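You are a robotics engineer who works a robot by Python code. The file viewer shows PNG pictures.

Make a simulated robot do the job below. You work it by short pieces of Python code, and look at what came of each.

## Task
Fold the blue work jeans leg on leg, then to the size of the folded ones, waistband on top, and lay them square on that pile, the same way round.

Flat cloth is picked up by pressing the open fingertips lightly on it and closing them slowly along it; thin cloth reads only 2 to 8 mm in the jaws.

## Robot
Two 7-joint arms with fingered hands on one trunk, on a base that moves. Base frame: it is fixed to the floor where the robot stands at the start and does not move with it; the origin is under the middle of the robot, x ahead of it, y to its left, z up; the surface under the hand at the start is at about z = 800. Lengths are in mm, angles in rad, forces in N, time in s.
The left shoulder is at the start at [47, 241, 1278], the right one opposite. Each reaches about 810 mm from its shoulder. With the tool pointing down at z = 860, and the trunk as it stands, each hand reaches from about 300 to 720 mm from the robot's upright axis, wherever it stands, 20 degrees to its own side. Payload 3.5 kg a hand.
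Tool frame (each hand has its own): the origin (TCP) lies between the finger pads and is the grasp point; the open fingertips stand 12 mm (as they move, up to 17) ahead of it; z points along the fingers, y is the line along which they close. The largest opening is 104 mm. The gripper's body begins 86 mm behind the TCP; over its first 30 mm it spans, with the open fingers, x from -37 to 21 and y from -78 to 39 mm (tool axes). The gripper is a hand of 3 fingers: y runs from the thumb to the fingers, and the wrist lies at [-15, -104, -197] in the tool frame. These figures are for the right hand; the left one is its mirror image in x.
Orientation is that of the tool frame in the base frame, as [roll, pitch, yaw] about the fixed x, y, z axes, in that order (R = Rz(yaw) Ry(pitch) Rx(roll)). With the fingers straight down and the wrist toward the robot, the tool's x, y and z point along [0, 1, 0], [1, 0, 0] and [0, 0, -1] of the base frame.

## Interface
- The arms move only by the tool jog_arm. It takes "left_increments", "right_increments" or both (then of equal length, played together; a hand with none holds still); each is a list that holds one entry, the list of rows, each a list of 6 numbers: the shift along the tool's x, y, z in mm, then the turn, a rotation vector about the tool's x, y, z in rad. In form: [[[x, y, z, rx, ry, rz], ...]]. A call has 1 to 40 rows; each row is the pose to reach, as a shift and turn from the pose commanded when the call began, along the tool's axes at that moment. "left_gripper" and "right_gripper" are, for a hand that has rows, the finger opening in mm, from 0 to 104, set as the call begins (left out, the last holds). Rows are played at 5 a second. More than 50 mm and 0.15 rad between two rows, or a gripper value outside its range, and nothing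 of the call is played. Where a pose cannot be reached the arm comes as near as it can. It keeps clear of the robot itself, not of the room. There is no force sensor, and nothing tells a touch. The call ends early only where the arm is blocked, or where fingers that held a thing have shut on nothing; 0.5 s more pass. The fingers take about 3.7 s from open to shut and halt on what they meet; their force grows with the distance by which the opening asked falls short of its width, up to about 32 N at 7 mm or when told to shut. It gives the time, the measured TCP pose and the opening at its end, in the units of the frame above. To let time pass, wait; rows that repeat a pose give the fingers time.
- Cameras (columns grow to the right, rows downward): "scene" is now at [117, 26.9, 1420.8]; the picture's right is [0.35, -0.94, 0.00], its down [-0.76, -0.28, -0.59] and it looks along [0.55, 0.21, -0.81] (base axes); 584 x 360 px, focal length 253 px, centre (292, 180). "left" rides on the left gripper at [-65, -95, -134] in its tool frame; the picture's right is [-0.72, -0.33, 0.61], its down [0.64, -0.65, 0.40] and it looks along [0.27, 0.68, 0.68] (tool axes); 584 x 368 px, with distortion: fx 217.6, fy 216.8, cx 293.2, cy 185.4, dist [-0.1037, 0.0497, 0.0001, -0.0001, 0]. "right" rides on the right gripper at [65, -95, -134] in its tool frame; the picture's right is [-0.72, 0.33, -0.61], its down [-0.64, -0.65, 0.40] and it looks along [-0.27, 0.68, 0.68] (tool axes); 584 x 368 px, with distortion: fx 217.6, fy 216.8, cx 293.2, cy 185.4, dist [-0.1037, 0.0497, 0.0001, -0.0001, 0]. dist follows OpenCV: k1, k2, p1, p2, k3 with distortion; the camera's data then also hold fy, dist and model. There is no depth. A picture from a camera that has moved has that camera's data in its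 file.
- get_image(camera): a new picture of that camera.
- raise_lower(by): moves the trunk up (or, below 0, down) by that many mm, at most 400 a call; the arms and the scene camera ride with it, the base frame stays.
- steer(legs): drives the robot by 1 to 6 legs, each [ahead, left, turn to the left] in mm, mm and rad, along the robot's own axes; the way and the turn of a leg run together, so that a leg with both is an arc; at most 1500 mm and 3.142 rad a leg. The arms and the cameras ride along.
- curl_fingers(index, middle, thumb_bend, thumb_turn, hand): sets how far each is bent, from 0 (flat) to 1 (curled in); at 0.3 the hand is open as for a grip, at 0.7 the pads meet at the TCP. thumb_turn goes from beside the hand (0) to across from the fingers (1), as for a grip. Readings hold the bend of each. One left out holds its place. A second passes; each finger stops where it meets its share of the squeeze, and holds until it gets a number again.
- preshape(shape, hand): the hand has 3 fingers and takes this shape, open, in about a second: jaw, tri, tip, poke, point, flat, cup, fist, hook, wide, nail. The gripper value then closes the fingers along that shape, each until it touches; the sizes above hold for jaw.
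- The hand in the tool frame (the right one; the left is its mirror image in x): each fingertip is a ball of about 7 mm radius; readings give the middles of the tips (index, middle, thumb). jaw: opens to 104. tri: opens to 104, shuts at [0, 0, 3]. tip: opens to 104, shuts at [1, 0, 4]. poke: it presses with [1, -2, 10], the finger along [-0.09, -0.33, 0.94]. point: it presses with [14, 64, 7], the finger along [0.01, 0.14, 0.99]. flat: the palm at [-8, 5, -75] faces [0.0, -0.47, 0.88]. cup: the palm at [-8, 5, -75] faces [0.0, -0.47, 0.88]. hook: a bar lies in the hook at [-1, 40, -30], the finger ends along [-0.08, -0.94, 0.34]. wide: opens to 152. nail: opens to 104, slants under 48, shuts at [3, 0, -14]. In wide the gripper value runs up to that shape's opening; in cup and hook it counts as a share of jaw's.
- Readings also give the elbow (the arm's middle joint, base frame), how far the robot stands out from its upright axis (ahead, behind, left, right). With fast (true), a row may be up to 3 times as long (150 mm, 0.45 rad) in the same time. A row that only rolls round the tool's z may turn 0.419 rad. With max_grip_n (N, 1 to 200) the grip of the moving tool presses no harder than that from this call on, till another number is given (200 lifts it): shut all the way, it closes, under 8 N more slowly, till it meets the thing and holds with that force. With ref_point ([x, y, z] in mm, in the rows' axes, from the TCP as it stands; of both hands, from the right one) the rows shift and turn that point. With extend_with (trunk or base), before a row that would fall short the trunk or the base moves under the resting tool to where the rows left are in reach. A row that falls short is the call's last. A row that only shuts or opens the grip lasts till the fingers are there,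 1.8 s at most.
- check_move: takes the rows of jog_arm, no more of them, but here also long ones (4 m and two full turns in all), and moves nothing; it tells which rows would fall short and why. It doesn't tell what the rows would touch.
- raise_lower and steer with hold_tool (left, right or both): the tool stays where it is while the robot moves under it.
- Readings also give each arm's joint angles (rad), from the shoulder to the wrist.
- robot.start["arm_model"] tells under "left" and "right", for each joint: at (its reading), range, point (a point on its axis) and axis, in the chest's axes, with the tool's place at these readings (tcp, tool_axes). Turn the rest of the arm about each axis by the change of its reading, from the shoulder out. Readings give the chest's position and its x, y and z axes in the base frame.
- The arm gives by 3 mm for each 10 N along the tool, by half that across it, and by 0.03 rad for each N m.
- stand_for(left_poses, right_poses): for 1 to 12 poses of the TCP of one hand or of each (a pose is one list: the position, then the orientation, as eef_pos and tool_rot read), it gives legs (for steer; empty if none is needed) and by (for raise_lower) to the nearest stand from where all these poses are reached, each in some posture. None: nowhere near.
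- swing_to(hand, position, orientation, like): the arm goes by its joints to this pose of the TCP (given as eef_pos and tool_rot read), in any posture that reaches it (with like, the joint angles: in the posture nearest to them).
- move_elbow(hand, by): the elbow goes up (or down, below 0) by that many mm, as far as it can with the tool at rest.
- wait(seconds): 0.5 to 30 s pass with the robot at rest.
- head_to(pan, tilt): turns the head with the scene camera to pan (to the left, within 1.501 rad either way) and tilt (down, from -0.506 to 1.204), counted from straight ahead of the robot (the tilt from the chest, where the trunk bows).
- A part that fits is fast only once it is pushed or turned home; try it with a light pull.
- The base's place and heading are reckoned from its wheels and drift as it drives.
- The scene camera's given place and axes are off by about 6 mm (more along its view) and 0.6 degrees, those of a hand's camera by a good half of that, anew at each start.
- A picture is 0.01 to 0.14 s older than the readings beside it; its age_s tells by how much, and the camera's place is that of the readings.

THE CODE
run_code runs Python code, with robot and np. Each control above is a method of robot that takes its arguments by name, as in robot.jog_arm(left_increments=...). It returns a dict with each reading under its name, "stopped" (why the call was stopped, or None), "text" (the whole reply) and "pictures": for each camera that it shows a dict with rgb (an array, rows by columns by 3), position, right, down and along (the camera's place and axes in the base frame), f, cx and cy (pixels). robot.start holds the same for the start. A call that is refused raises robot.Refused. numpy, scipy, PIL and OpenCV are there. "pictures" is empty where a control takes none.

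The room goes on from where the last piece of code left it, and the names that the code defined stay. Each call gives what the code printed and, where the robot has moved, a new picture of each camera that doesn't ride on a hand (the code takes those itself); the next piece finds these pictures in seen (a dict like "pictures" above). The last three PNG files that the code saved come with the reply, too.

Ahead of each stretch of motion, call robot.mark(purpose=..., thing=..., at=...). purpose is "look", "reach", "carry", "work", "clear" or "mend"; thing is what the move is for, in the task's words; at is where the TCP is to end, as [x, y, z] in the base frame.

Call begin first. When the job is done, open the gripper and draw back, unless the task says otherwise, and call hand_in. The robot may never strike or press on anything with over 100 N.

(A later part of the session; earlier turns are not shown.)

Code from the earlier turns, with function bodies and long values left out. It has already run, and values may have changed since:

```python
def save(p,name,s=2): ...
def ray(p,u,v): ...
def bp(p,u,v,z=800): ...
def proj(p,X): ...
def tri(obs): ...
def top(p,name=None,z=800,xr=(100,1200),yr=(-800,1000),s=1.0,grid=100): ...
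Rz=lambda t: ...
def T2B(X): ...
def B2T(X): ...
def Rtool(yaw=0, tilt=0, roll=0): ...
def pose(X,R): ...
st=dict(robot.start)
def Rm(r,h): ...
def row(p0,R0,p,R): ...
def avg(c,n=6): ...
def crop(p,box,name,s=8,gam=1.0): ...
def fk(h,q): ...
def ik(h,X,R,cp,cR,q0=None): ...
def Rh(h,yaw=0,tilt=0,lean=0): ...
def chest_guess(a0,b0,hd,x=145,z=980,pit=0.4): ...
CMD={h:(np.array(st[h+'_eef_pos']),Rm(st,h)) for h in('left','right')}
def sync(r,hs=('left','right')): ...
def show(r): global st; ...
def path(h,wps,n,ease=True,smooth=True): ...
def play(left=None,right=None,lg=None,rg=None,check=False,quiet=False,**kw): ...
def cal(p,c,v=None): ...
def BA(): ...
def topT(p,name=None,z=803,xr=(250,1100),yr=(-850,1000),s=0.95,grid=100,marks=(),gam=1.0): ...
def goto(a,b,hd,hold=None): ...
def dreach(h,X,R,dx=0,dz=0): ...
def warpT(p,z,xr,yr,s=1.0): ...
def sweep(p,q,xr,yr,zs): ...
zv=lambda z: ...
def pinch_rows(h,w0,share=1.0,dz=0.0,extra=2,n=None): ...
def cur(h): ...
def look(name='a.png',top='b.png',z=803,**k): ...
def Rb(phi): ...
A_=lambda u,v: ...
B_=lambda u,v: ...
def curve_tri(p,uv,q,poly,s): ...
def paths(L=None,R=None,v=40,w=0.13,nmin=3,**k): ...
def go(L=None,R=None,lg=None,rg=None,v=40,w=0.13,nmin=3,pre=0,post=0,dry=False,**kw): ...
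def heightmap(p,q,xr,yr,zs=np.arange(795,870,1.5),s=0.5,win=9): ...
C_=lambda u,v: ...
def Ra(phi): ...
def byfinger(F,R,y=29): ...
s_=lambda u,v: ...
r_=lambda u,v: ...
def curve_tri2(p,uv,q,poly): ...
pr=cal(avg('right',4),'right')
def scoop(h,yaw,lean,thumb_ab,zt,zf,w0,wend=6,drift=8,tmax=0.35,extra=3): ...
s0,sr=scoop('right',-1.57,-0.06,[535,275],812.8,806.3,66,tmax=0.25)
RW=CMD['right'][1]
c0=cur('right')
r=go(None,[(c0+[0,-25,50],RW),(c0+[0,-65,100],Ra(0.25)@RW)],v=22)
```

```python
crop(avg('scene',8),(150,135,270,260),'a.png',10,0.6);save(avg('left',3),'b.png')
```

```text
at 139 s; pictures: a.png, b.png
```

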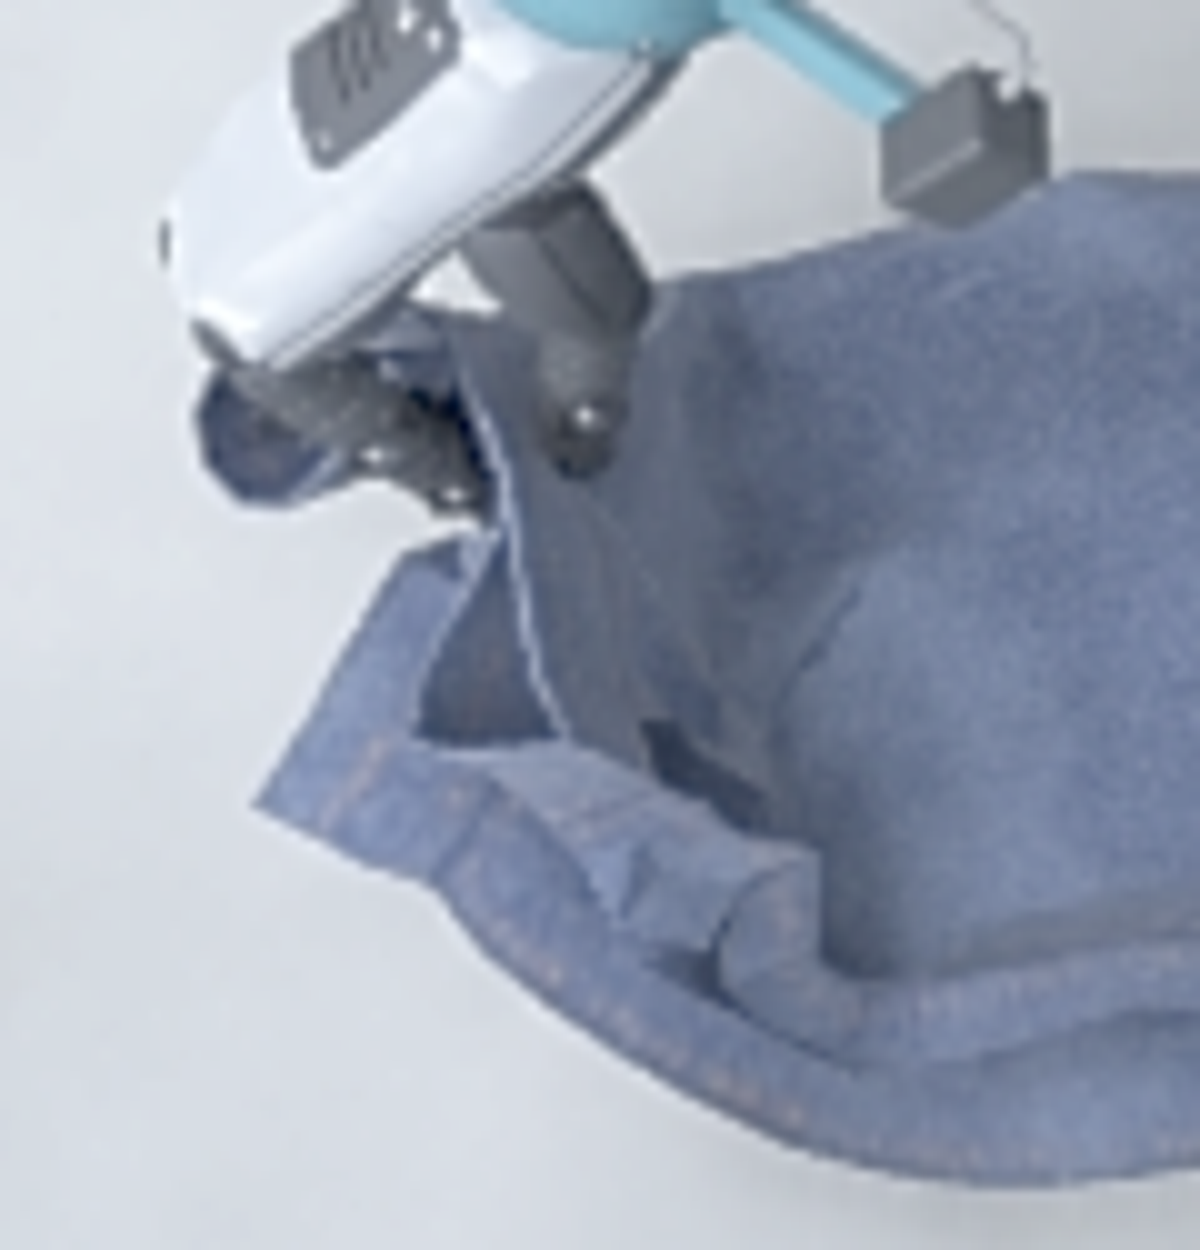

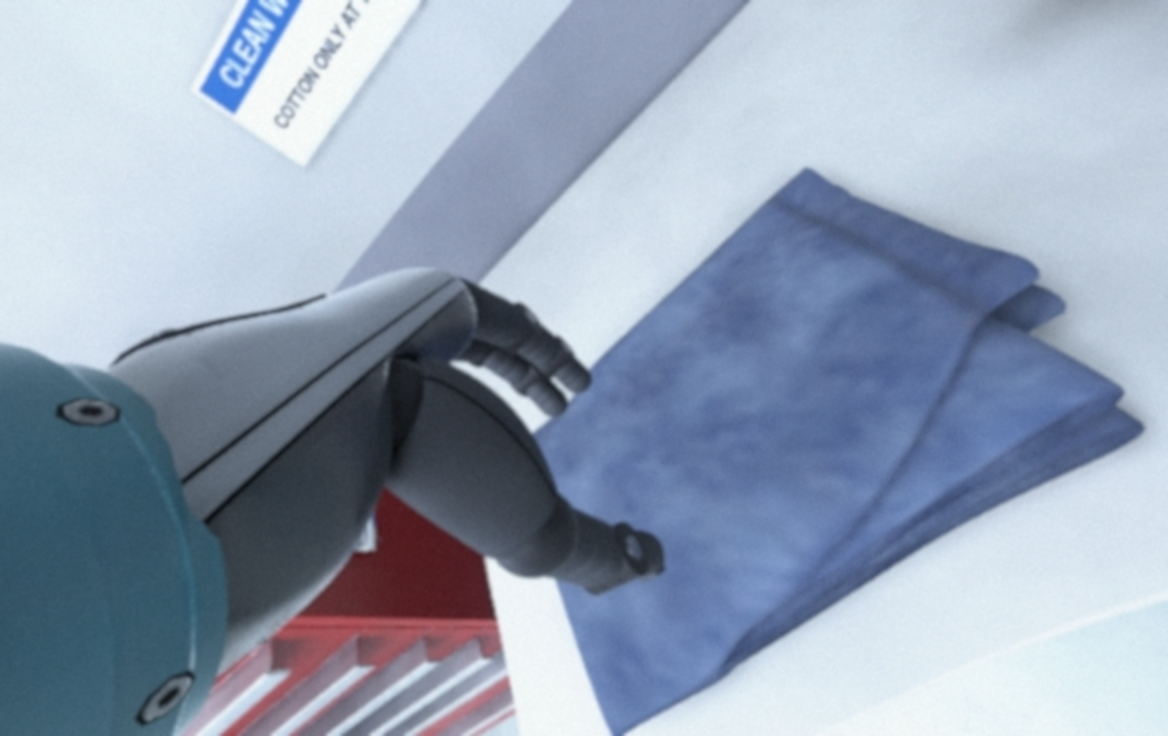

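```python
r=go(None,[([535,150,975],Ra(0.5)@RW),([535,60,1045],Ra(0.7)@RW)],v=25)
p=look('a.png',None);print(r['right_fingertips'])
```

```text
t 141.3 stopped None
  left T [ 437.2  649.  1000.6] d_cmd [ 0.1 -0.   0.1] rot err 0.000 w 68.2 elbowT [  94.  694. 1341.] q [0.36, 2.011, -0.703, 2.082, 1.393, -0.407, 0.553]
  right T [ 534.4   59.8 1045.1] d_cmd [-0.6 -0.2  0.1] rot err 0.002 w 0.0 elbowT [ 306. -275. 1146.] q [1.246, 0.834, -1.101, 1.614, 2.168, -1.011, -1.091]
  baseT [ 44.12 170.36] hd -0.001 trunk [-324.0, 431.0] chestT [  80.44  171.89 1229.3 ] pitch 0.110 out [550.0, 240.0, 590.0, 520.0]
[[6.0, 3.7, 5.4], [-10.6, 3.6, 5.8], [-0.5, -12.7, 2.9]]
at 142 s; pictures: scene, a.png
```

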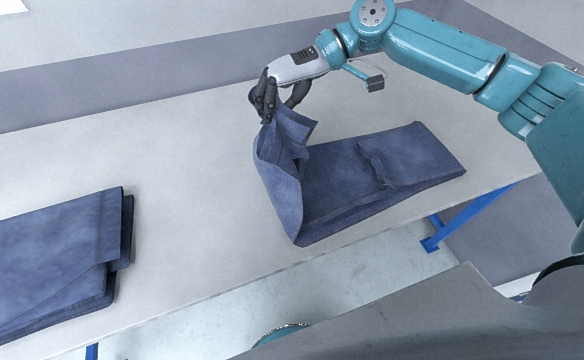

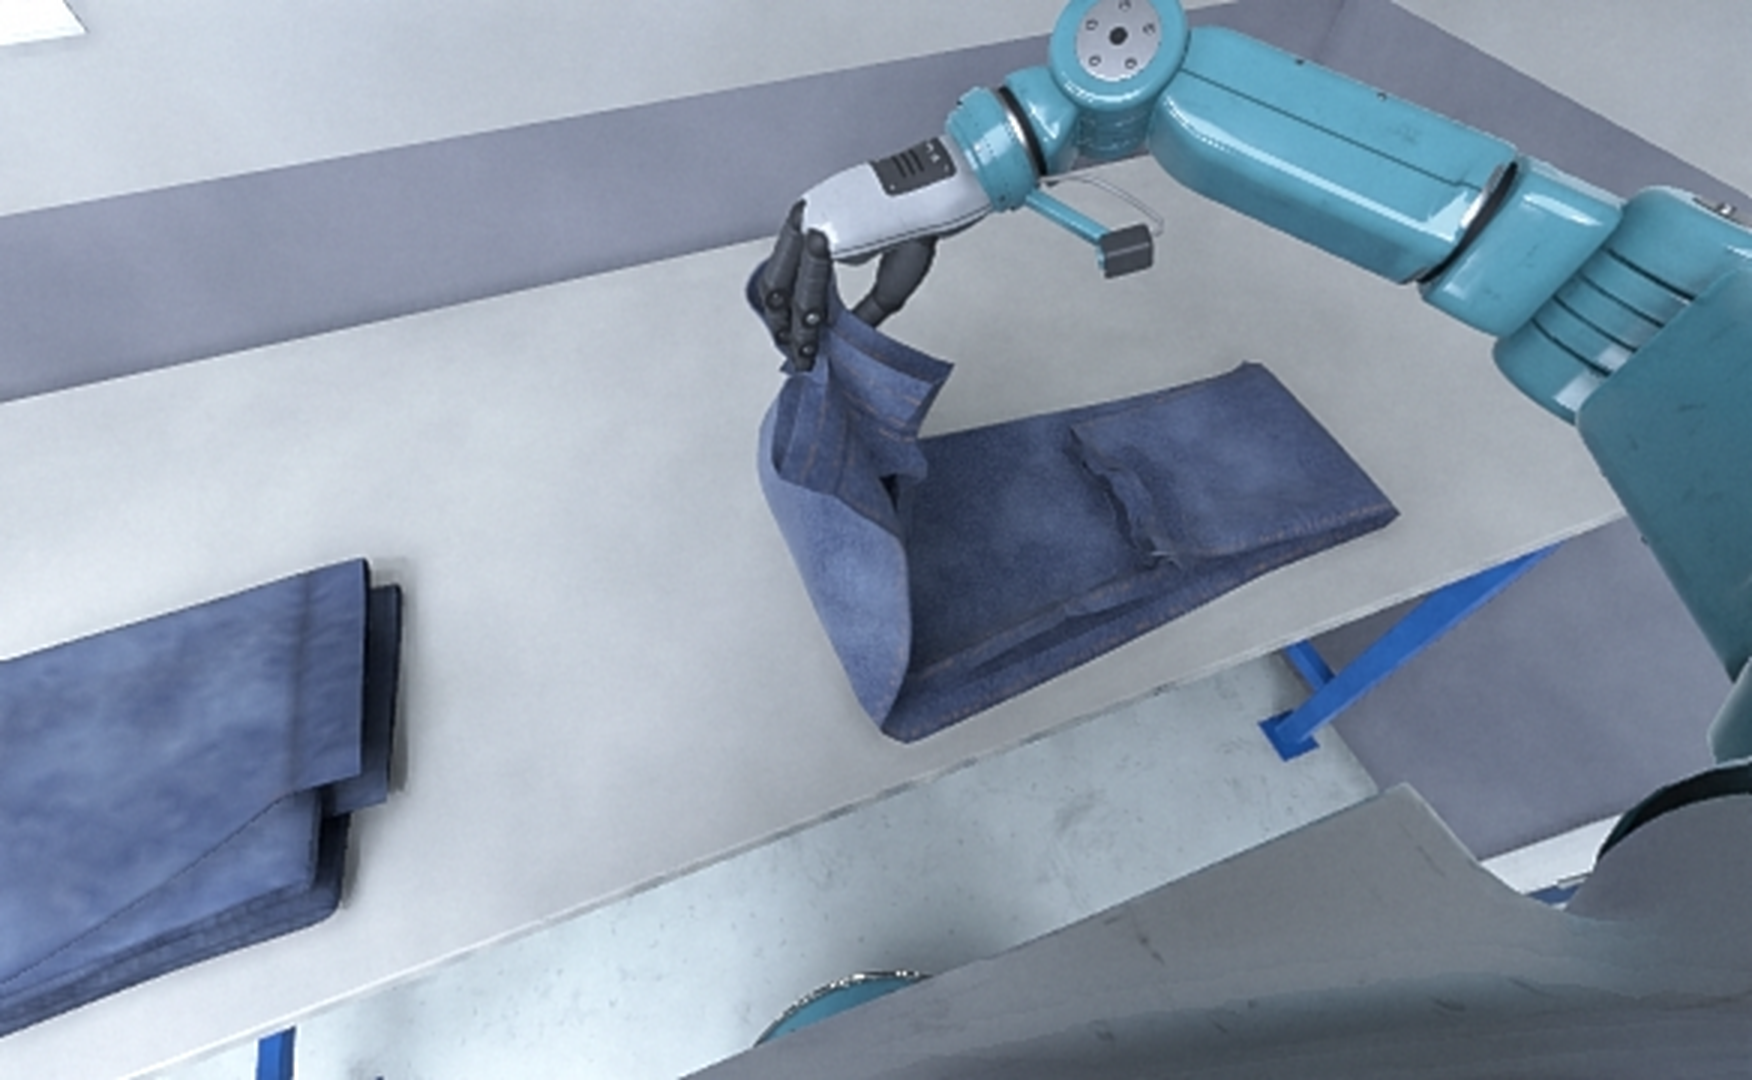

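```python
r=goto(40,-200,0.0,hold='right');sync(r)
r=robot.head_to(pan=0.05,tilt=0.95)
p=look();save(avg('left',3),'c.png')
```

```text
t 152.6 stopped None
  left T [ 434.2  269.4 1000.5] d_cmd [  -2.9 -379.6    0. ] rot err 0.004 w 68.2 elbowT [  91.  312. 1341.] q [0.36, 2.011, -0.702, 2.082, 1.393, -0.407, 0.553]
  right T [ 536.4   50.4 1045.2] d_cmd [ 1.4 -9.6  0.2] rot err 0.003 w 0.0 elbowT [ 382. -361. 1166.] q [1.445, -0.202, -1.33, 0.908, 1.852, -0.703, -0.792]
  baseT [  41.73 -208.68] hd 0.002 trunk [-323.0, 431.0] chestT [  78.88 -208.72 1229.3 ] pitch 0.110 out [550.0, 240.0, 590.0, 300.0]
at 154 s; pictures: scene, a.png, b.png, c.png
```

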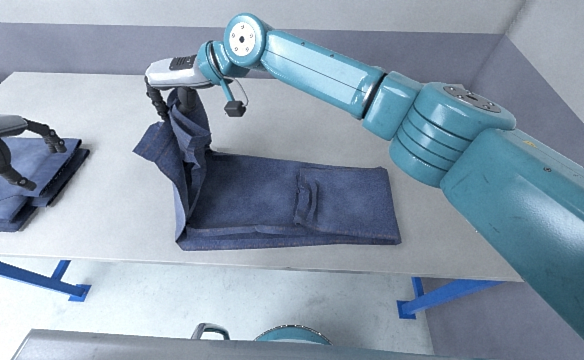

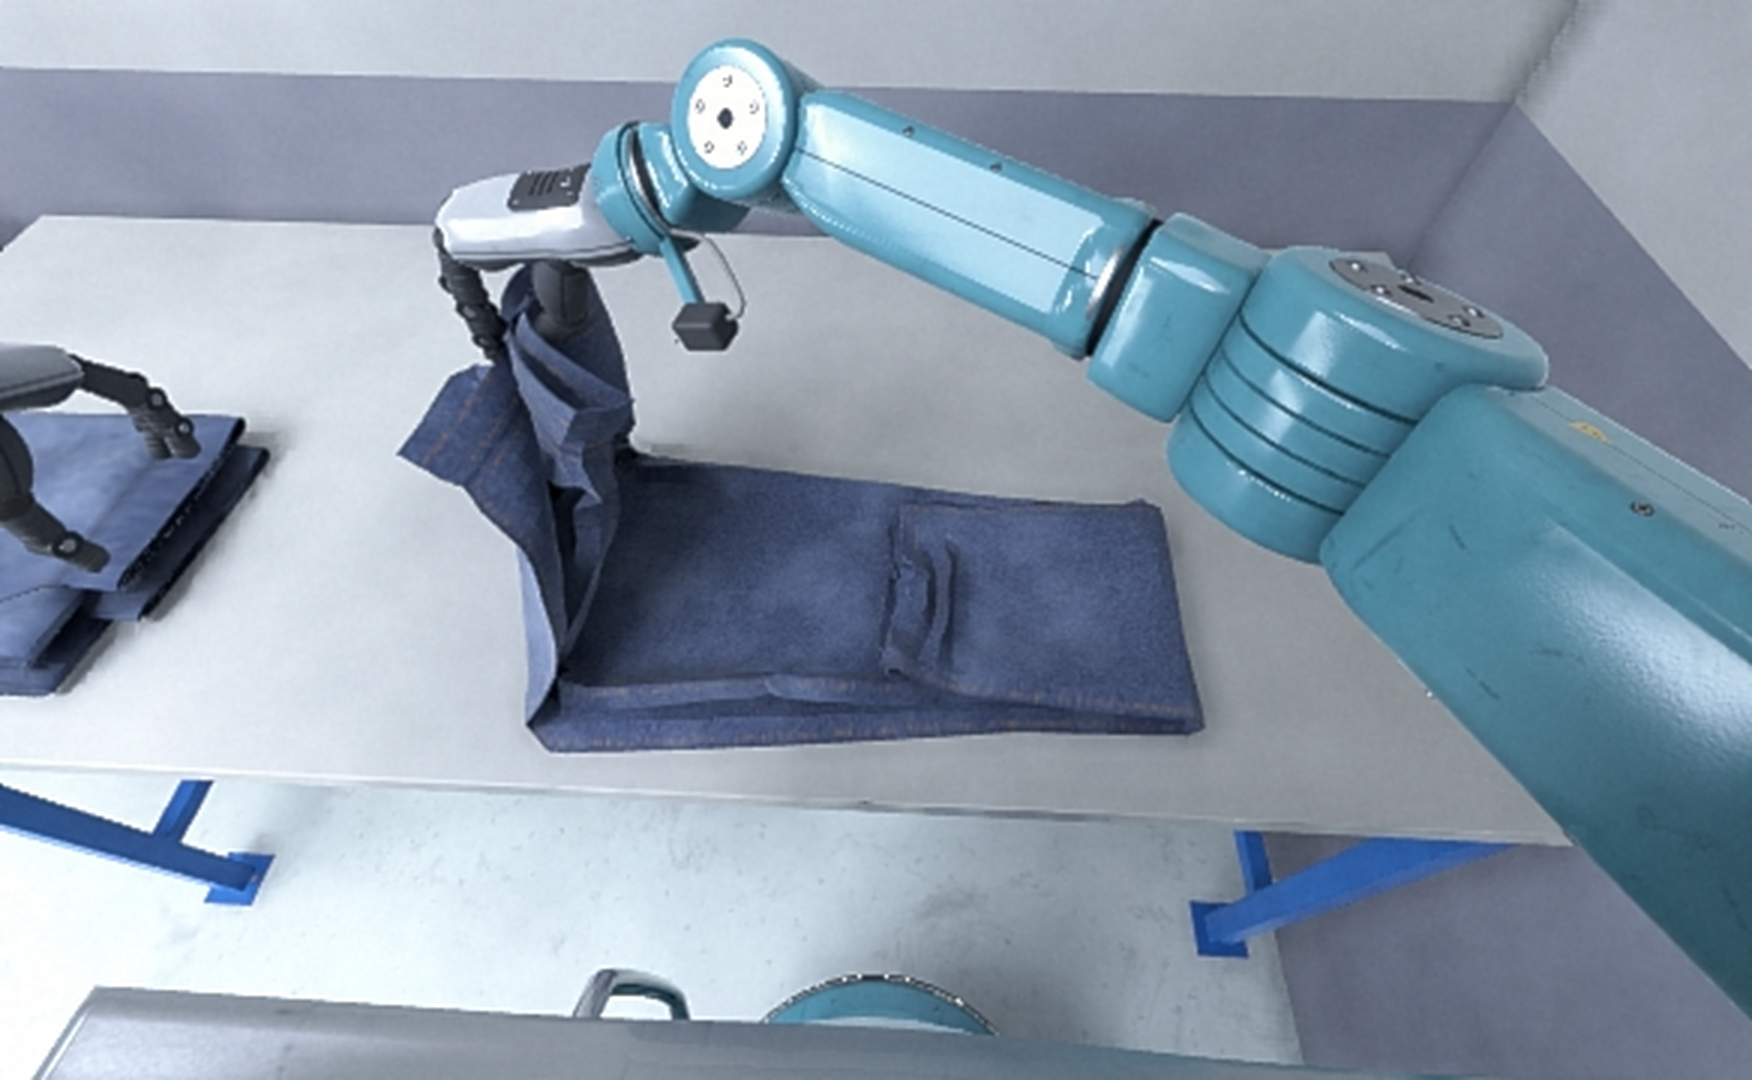

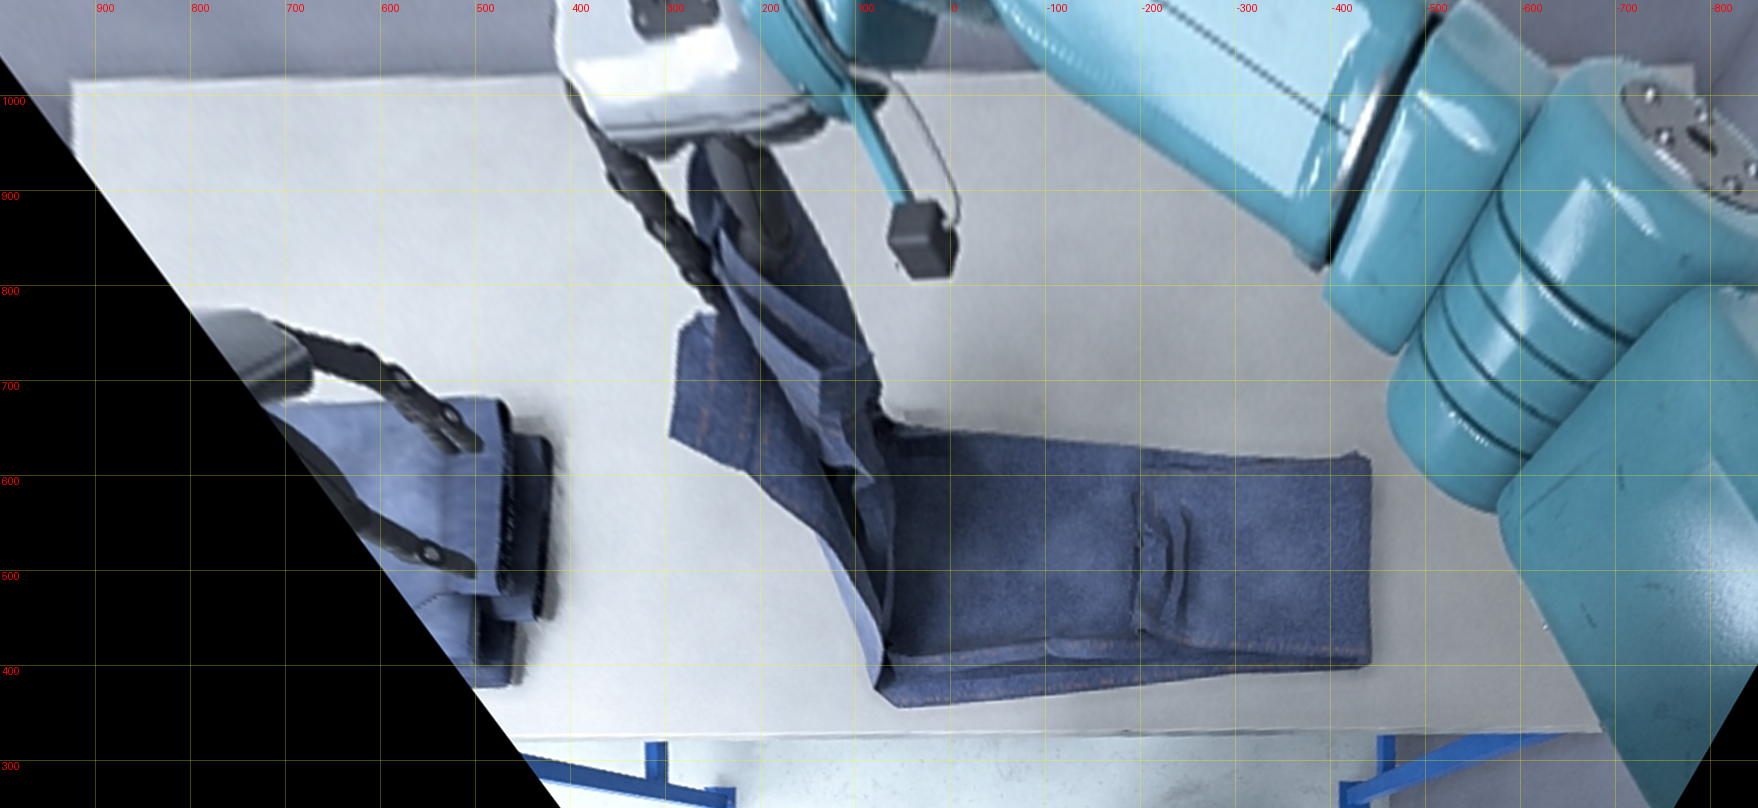

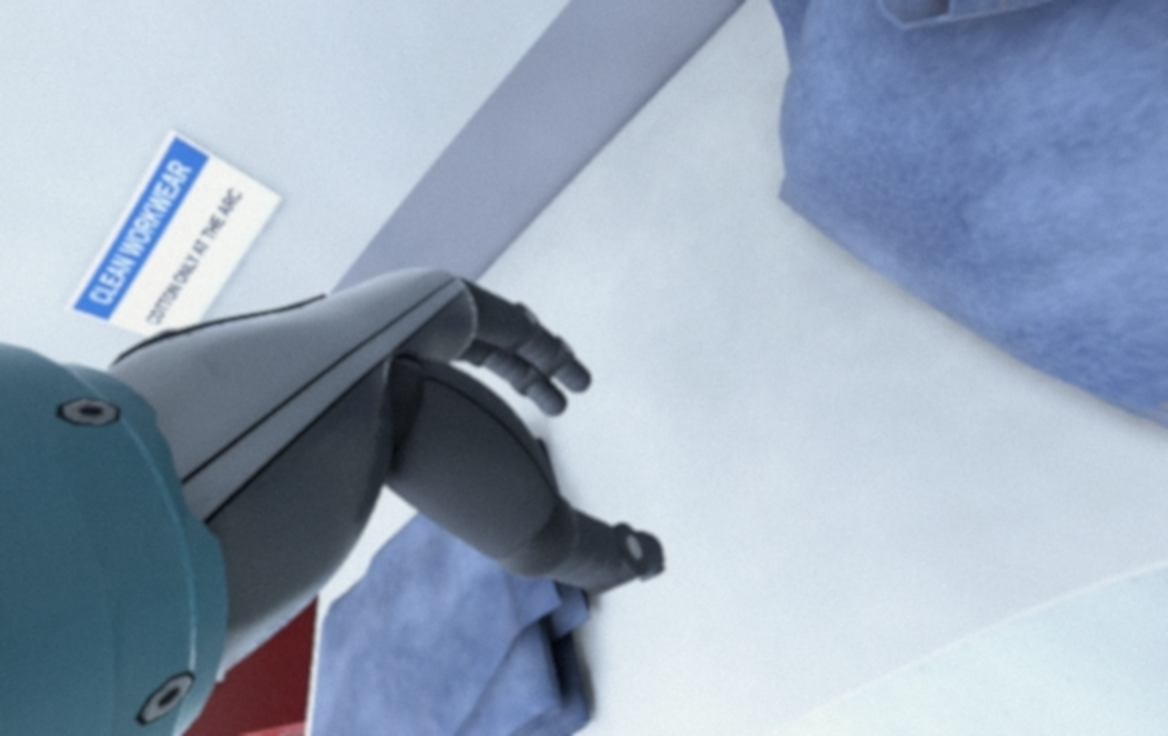

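```python
r=go(None,[([538,-60,1105],Ra(0.9)@RW),([538,-220,1035],Ra(1.1)@RW),([538,-335,935],Ra(1.15)@RW),([538,-385,885],Ra(1.15)@RW)],v=28)
p=look(z=825);save(avg('right',3),'c.png');print(r['right_fingertips'])
```

```text
t 159.7 stopped None
  left T [ 434.2  269.5 1000.4] d_cmd [ 0.   0.1 -0.1] rot err 0.000 w 68.2 elbowT [  91.  312. 1341.] q [0.36, 2.011, -0.702, 2.082, 1.393, -0.407, 0.555]
  right T [ 537.4 -384.8  885.7] d_cmd [-0.6  0.2  0.7] rot err 0.004 w 0.0 elbowT [ 281. -593. 1032.] q [0.777, 0.562, -0.709, 0.817, 2.433, -1.477, -1.923]
  baseT [  41.73 -208.68] hd 0.002 trunk [-323.0, 431.0] chestT [  78.82 -208.5  1229.4 ] pitch 0.110 out [550.0, 240.0, 590.0, 460.0]
[[6.0, 4.2, 4.7], [-10.6, 3.6, 5.8], [-0.5, -12.7, 2.9]]
at 161 s; pictures: scene, a.png, b.png, c.png
```

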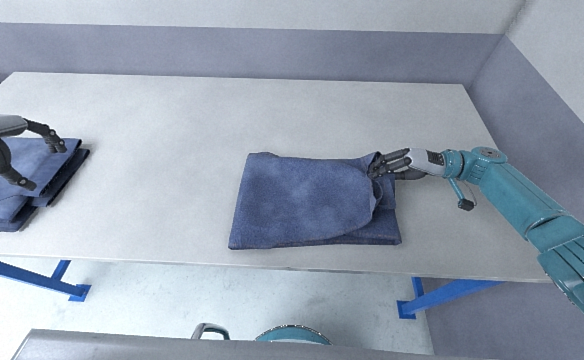

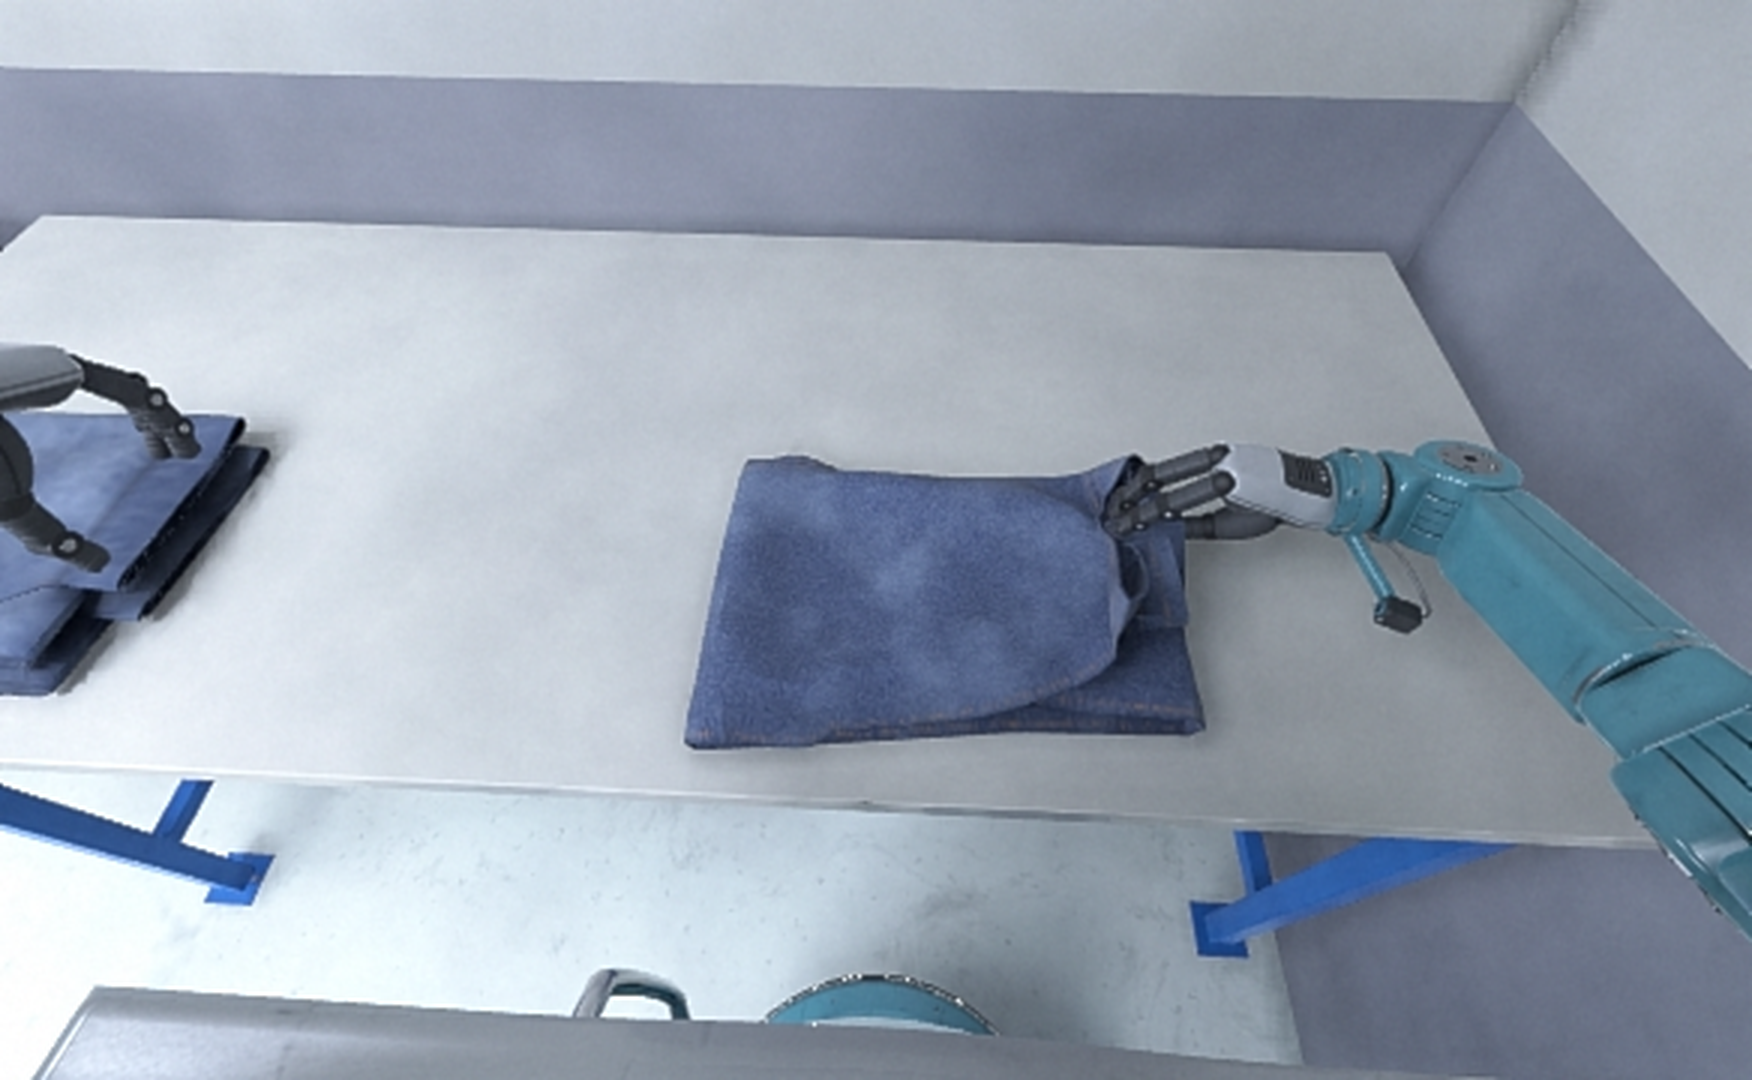

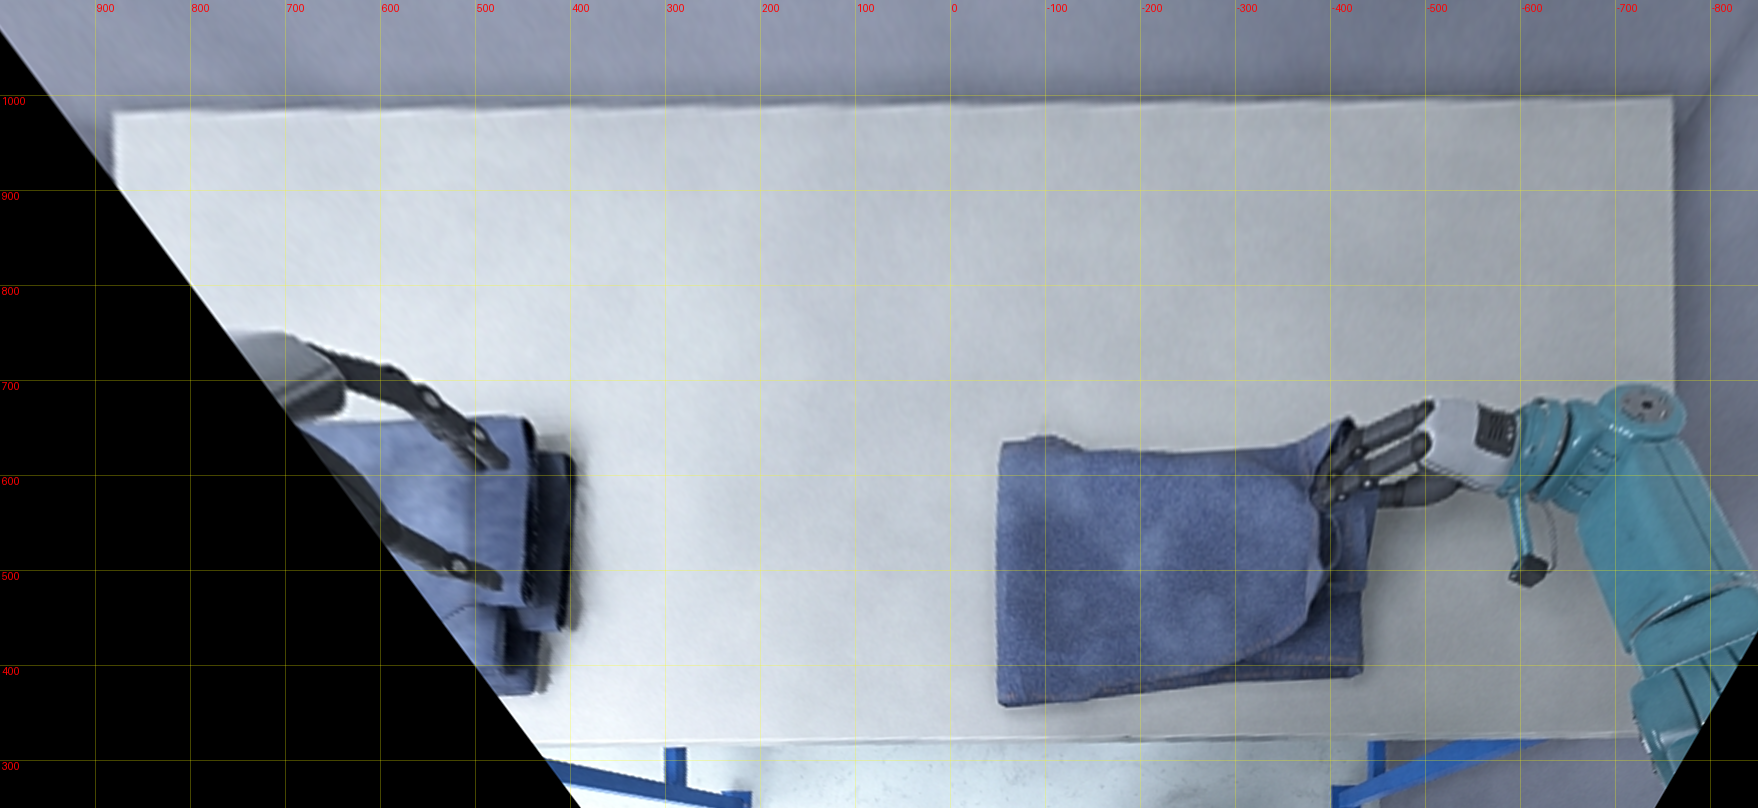

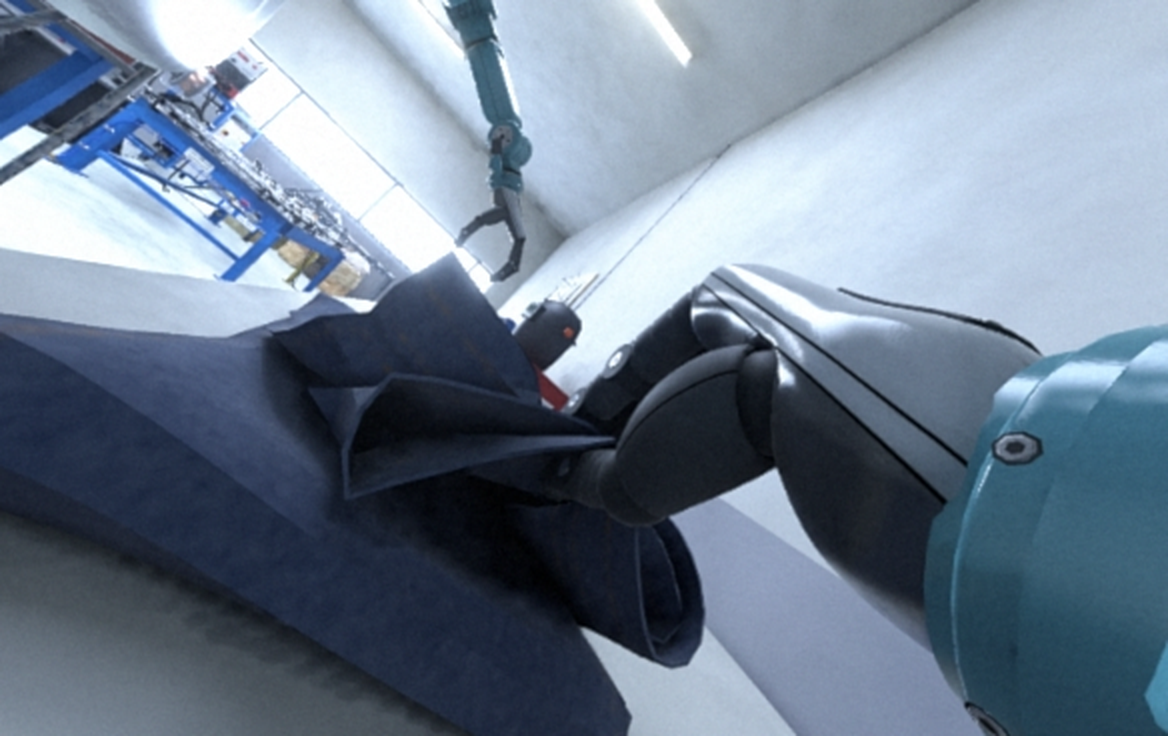

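```python
r=go(None,[([536,-403,864],Ra(1.1)@RW)],v=10,quiet=True)
robot.mark(purpose='clear',thing='waistband of the blue work jeans',at=[float(v) for v in T2B([536,-490,900])])
r=go(None,[([536,-440,862],Ra(0.95)@RW),([536,-475,866],Ra(0.8)@RW),([536,-495,905],Ra(0.6)@RW)],rg=34,v=16,pre=3)
p=look(z=830);save(avg('right',3),'c.png')
```

```text
t 165.7 stopped None
  left T [ 434.1  269.4 1000.5] d_cmd [-0.1  0.   0. ] rot err 0.000 w 68.2 elbowT [  91.  312. 1341.] q [0.36, 2.012, -0.702, 2.082, 1.395, -0.407, 0.553]
  right T [ 536.  -495.4  905. ] d_cmd [-0.  -0.4  0. ] rot err 0.008 w 33.9 elbowT [ 262. -671. 1099.] q [0.923, 0.897, -0.864, 1.164, 2.138, -1.347, -1.63]
  baseT [  41.73 -208.68] hd 0.002 trunk [-323.0, 431.0] chestT [  78.8 -208.6 1229.1] pitch 0.110 out [540.0, 240.0, 590.0, 540.0]
at 166 s; pictures: scene, a.png, b.png, c.png
```

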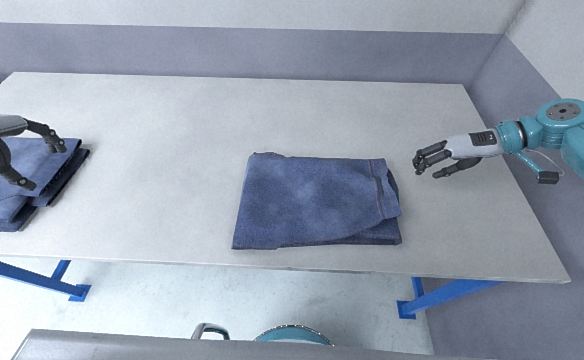

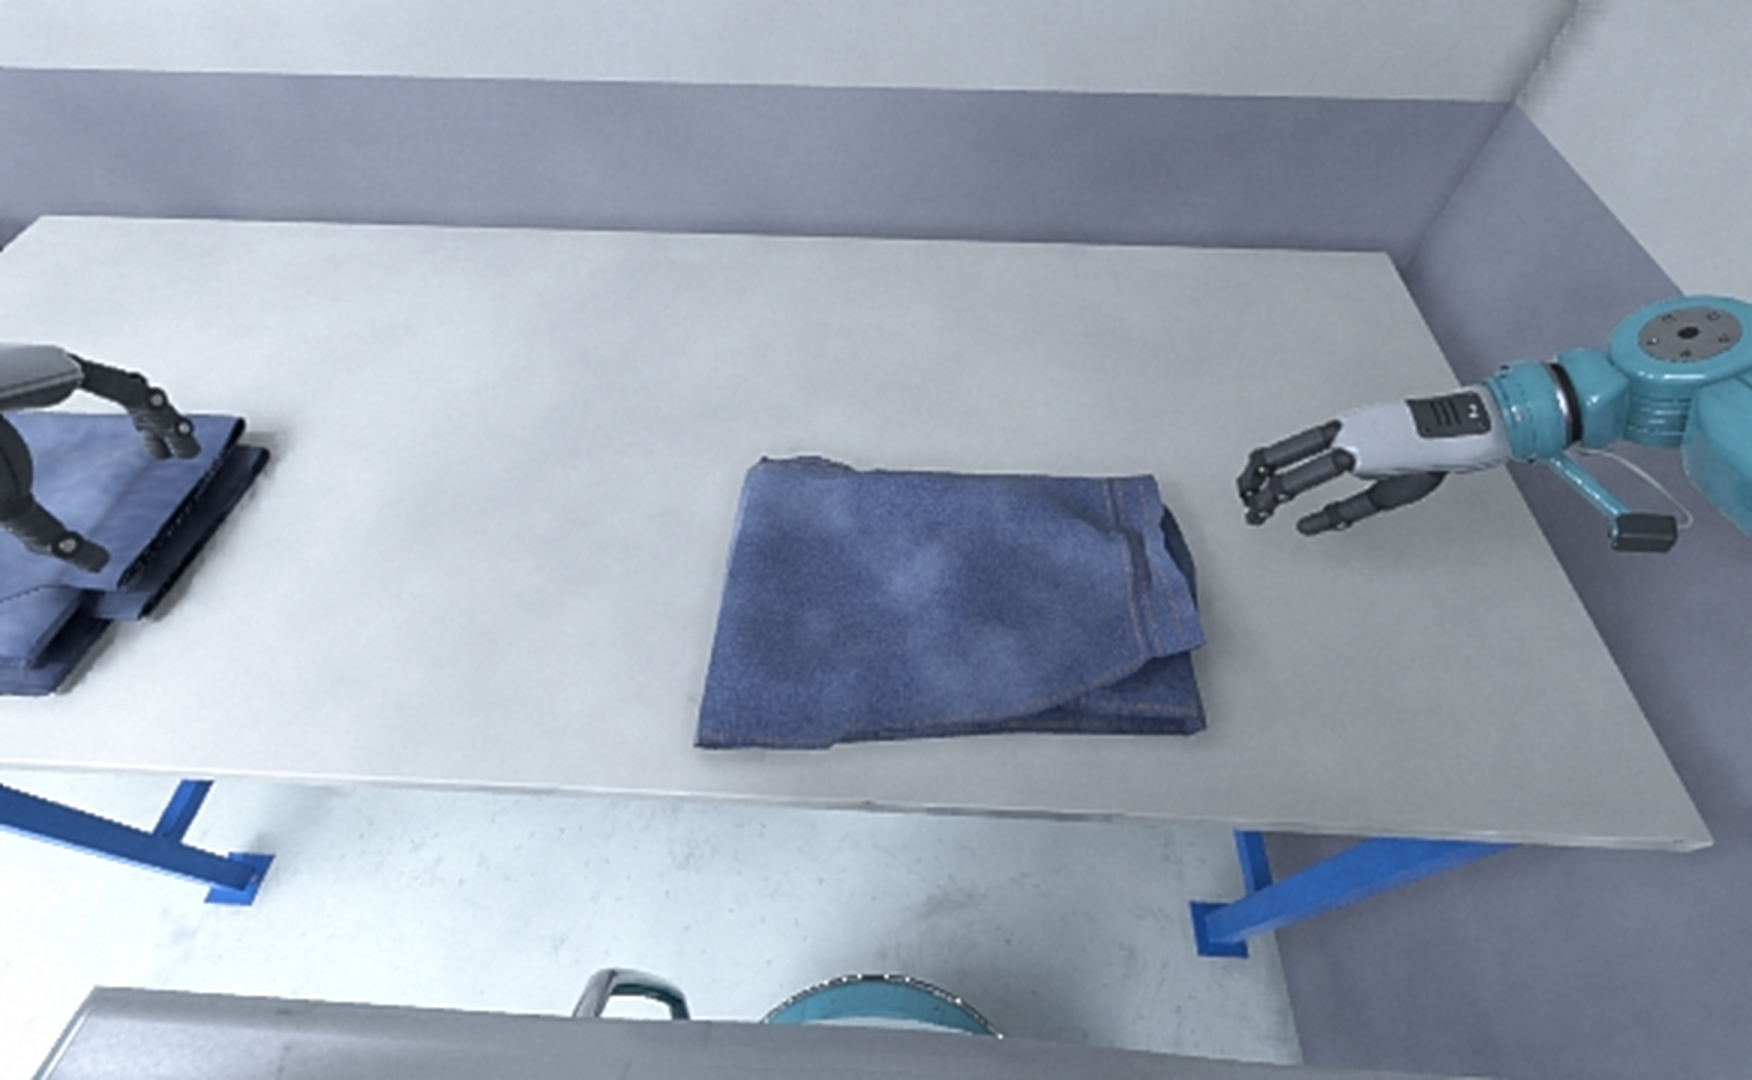

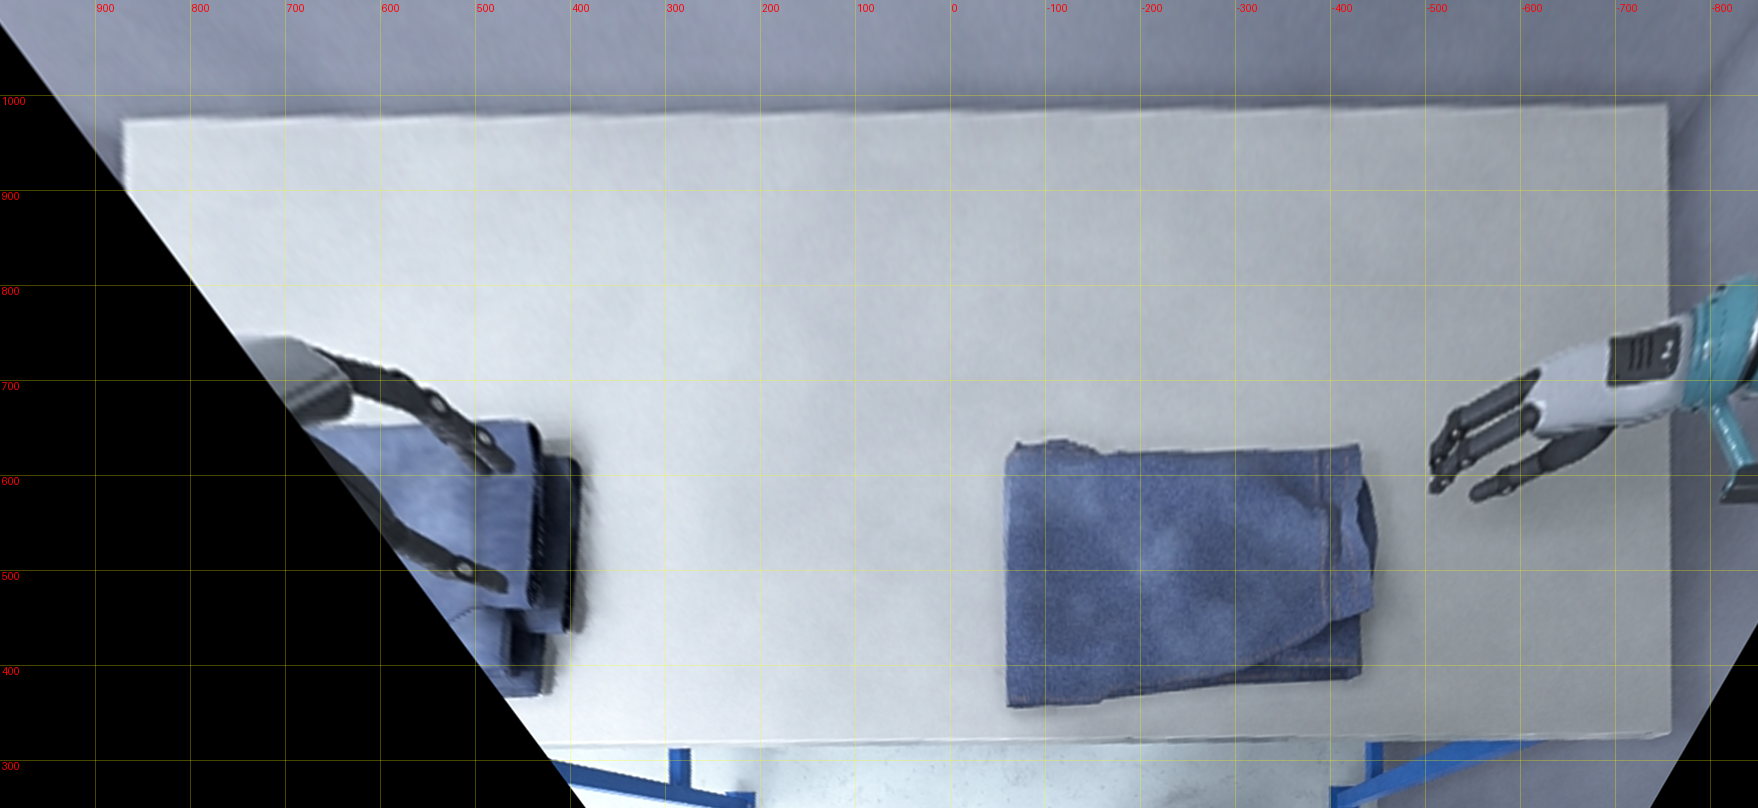

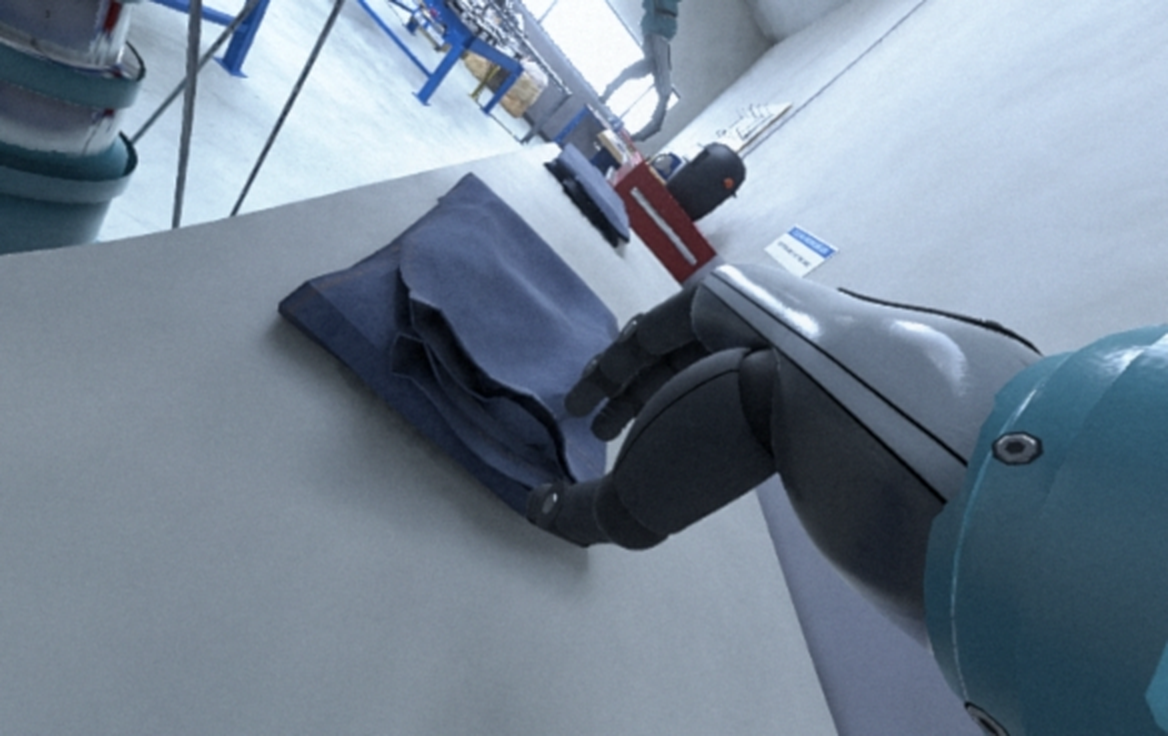

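```python
ps=cal(avg('scene',6),'scene');pr=cal(avg('right',4),'right')
for n,a,b in(('near right low',(1205,730),(280,312)),('near left',(695,745),(471,173)),('wb near',(1205,643),(411,297))):
    X,e=tri([(ps,a[0]/3,a[1]/3),(pr,b[0]/2,b[1]/2)]);print(n,B2T(X),e)
cp=np.array(st['chest position']);cR=np.array(st['chest axes']).T
def multi_ik(h,X,R):
    best=None
    for q0 in([1.2,1.0,-1.4,1.7,.7,-1.7,2.3],[1.6,.9,-1.9,1.9,1.1,-1.5,2.7],[.6,.7,-.8,1.7,.5,-1.2,.8],[.8,.5,-.7,.9,2.4,-1.4,-1.9],[.6,.3,-.3,1.5,-1.5,-1.0,-2.5],[.6,.3,-.3,1.5,-1.0,-1.5,2.8]):
        q,e,el=ik(h,T2B(X),R,cp,cR,q0)
        if best is None or e<best[1]-0.5: best=(q,e,B2T(el).round())
    return best
for h,b in(('left',-85),('right',-412)):
    for z,t in((815,-0.15),(815,-0.5),(960,-0.6),(960,-1.0)):
        for lean in(0.08,):
            print(h,z,t,lean,multi_ik(h,[503,b,z],Rh(h,1.57,t,lean)))
```

```text
near right low [ 399.74 -438.63  810.53] [array([-0.5, -0.9]), array([-2.3, -0.7])]
near left [362.68 -56.73 820.22] [array([-0.1, -0.8]), array([-0.7, -0.3])]
wb near [ 443.68 -428.26  865.87] [array([-0.2, -0.5]), array([-1.2, -0.4])]
left 815 -0.15 0.08 (array([ 1.07,  0.28, -1.41,  1.48,  0.72, -1.93,  2.74]), np.float64(0.0028678109267724406), array([ 344.,   87., 1059.]))
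left 815 -0.5 0.08 (array([ 1.01,  0.5 , -1.3 ,  1.65,  0.86, -1.64,  2.7 ]), np.float64(0.0015252797587720394), array([ 321.,  151., 1061.]))
left 960 -0.6 0.08 (array([ 1.23,  0.59, -1.16,  1.88,  1.18, -1.83,  2.77]), np.float64(0.002217476038223699), array([ 341.,  180., 1123.]))
left 960 -1.0 0.08 (array([ 1.1 ,  0.81, -1.07,  1.91,  1.37, -1.42,  2.6 ]), np.float64(0.0017170093062132286), array([ 293.,  234., 1114.]))
right 815 -0.15 0.08 (array([ 1.06,  0.52, -1.4 ,  1.64,  0.74, -1.87,  2.68]), np.float64(0.0019568442929585816), array([ 327., -573., 1070.]))
right 815 -0.5 0.08 (array([ 1.01,  0.72, -1.3 ,  1.73,  0.92, -1.55,  2.59]), np.float64(0.0009117950832956567), array([ 296., -627., 1081.]))
right 960 -0.6 0.08 (array([ 1.23,  0.84, -1.16,  1.94,  1.24, -1.74,  2.62]), np.float64(0.0016640269550877219), array([ 303., -656., 1141.]))
right 960 -1.0 0.08 (array([ 1.09,  1.03, -1.07,  1.89,  1.5 , -1.35,  2.39]), np.float64(0.0025866757880408492), array([ 254., -695., 1141.]))
at 166 s; pictures: none, as the robot has not moved
```

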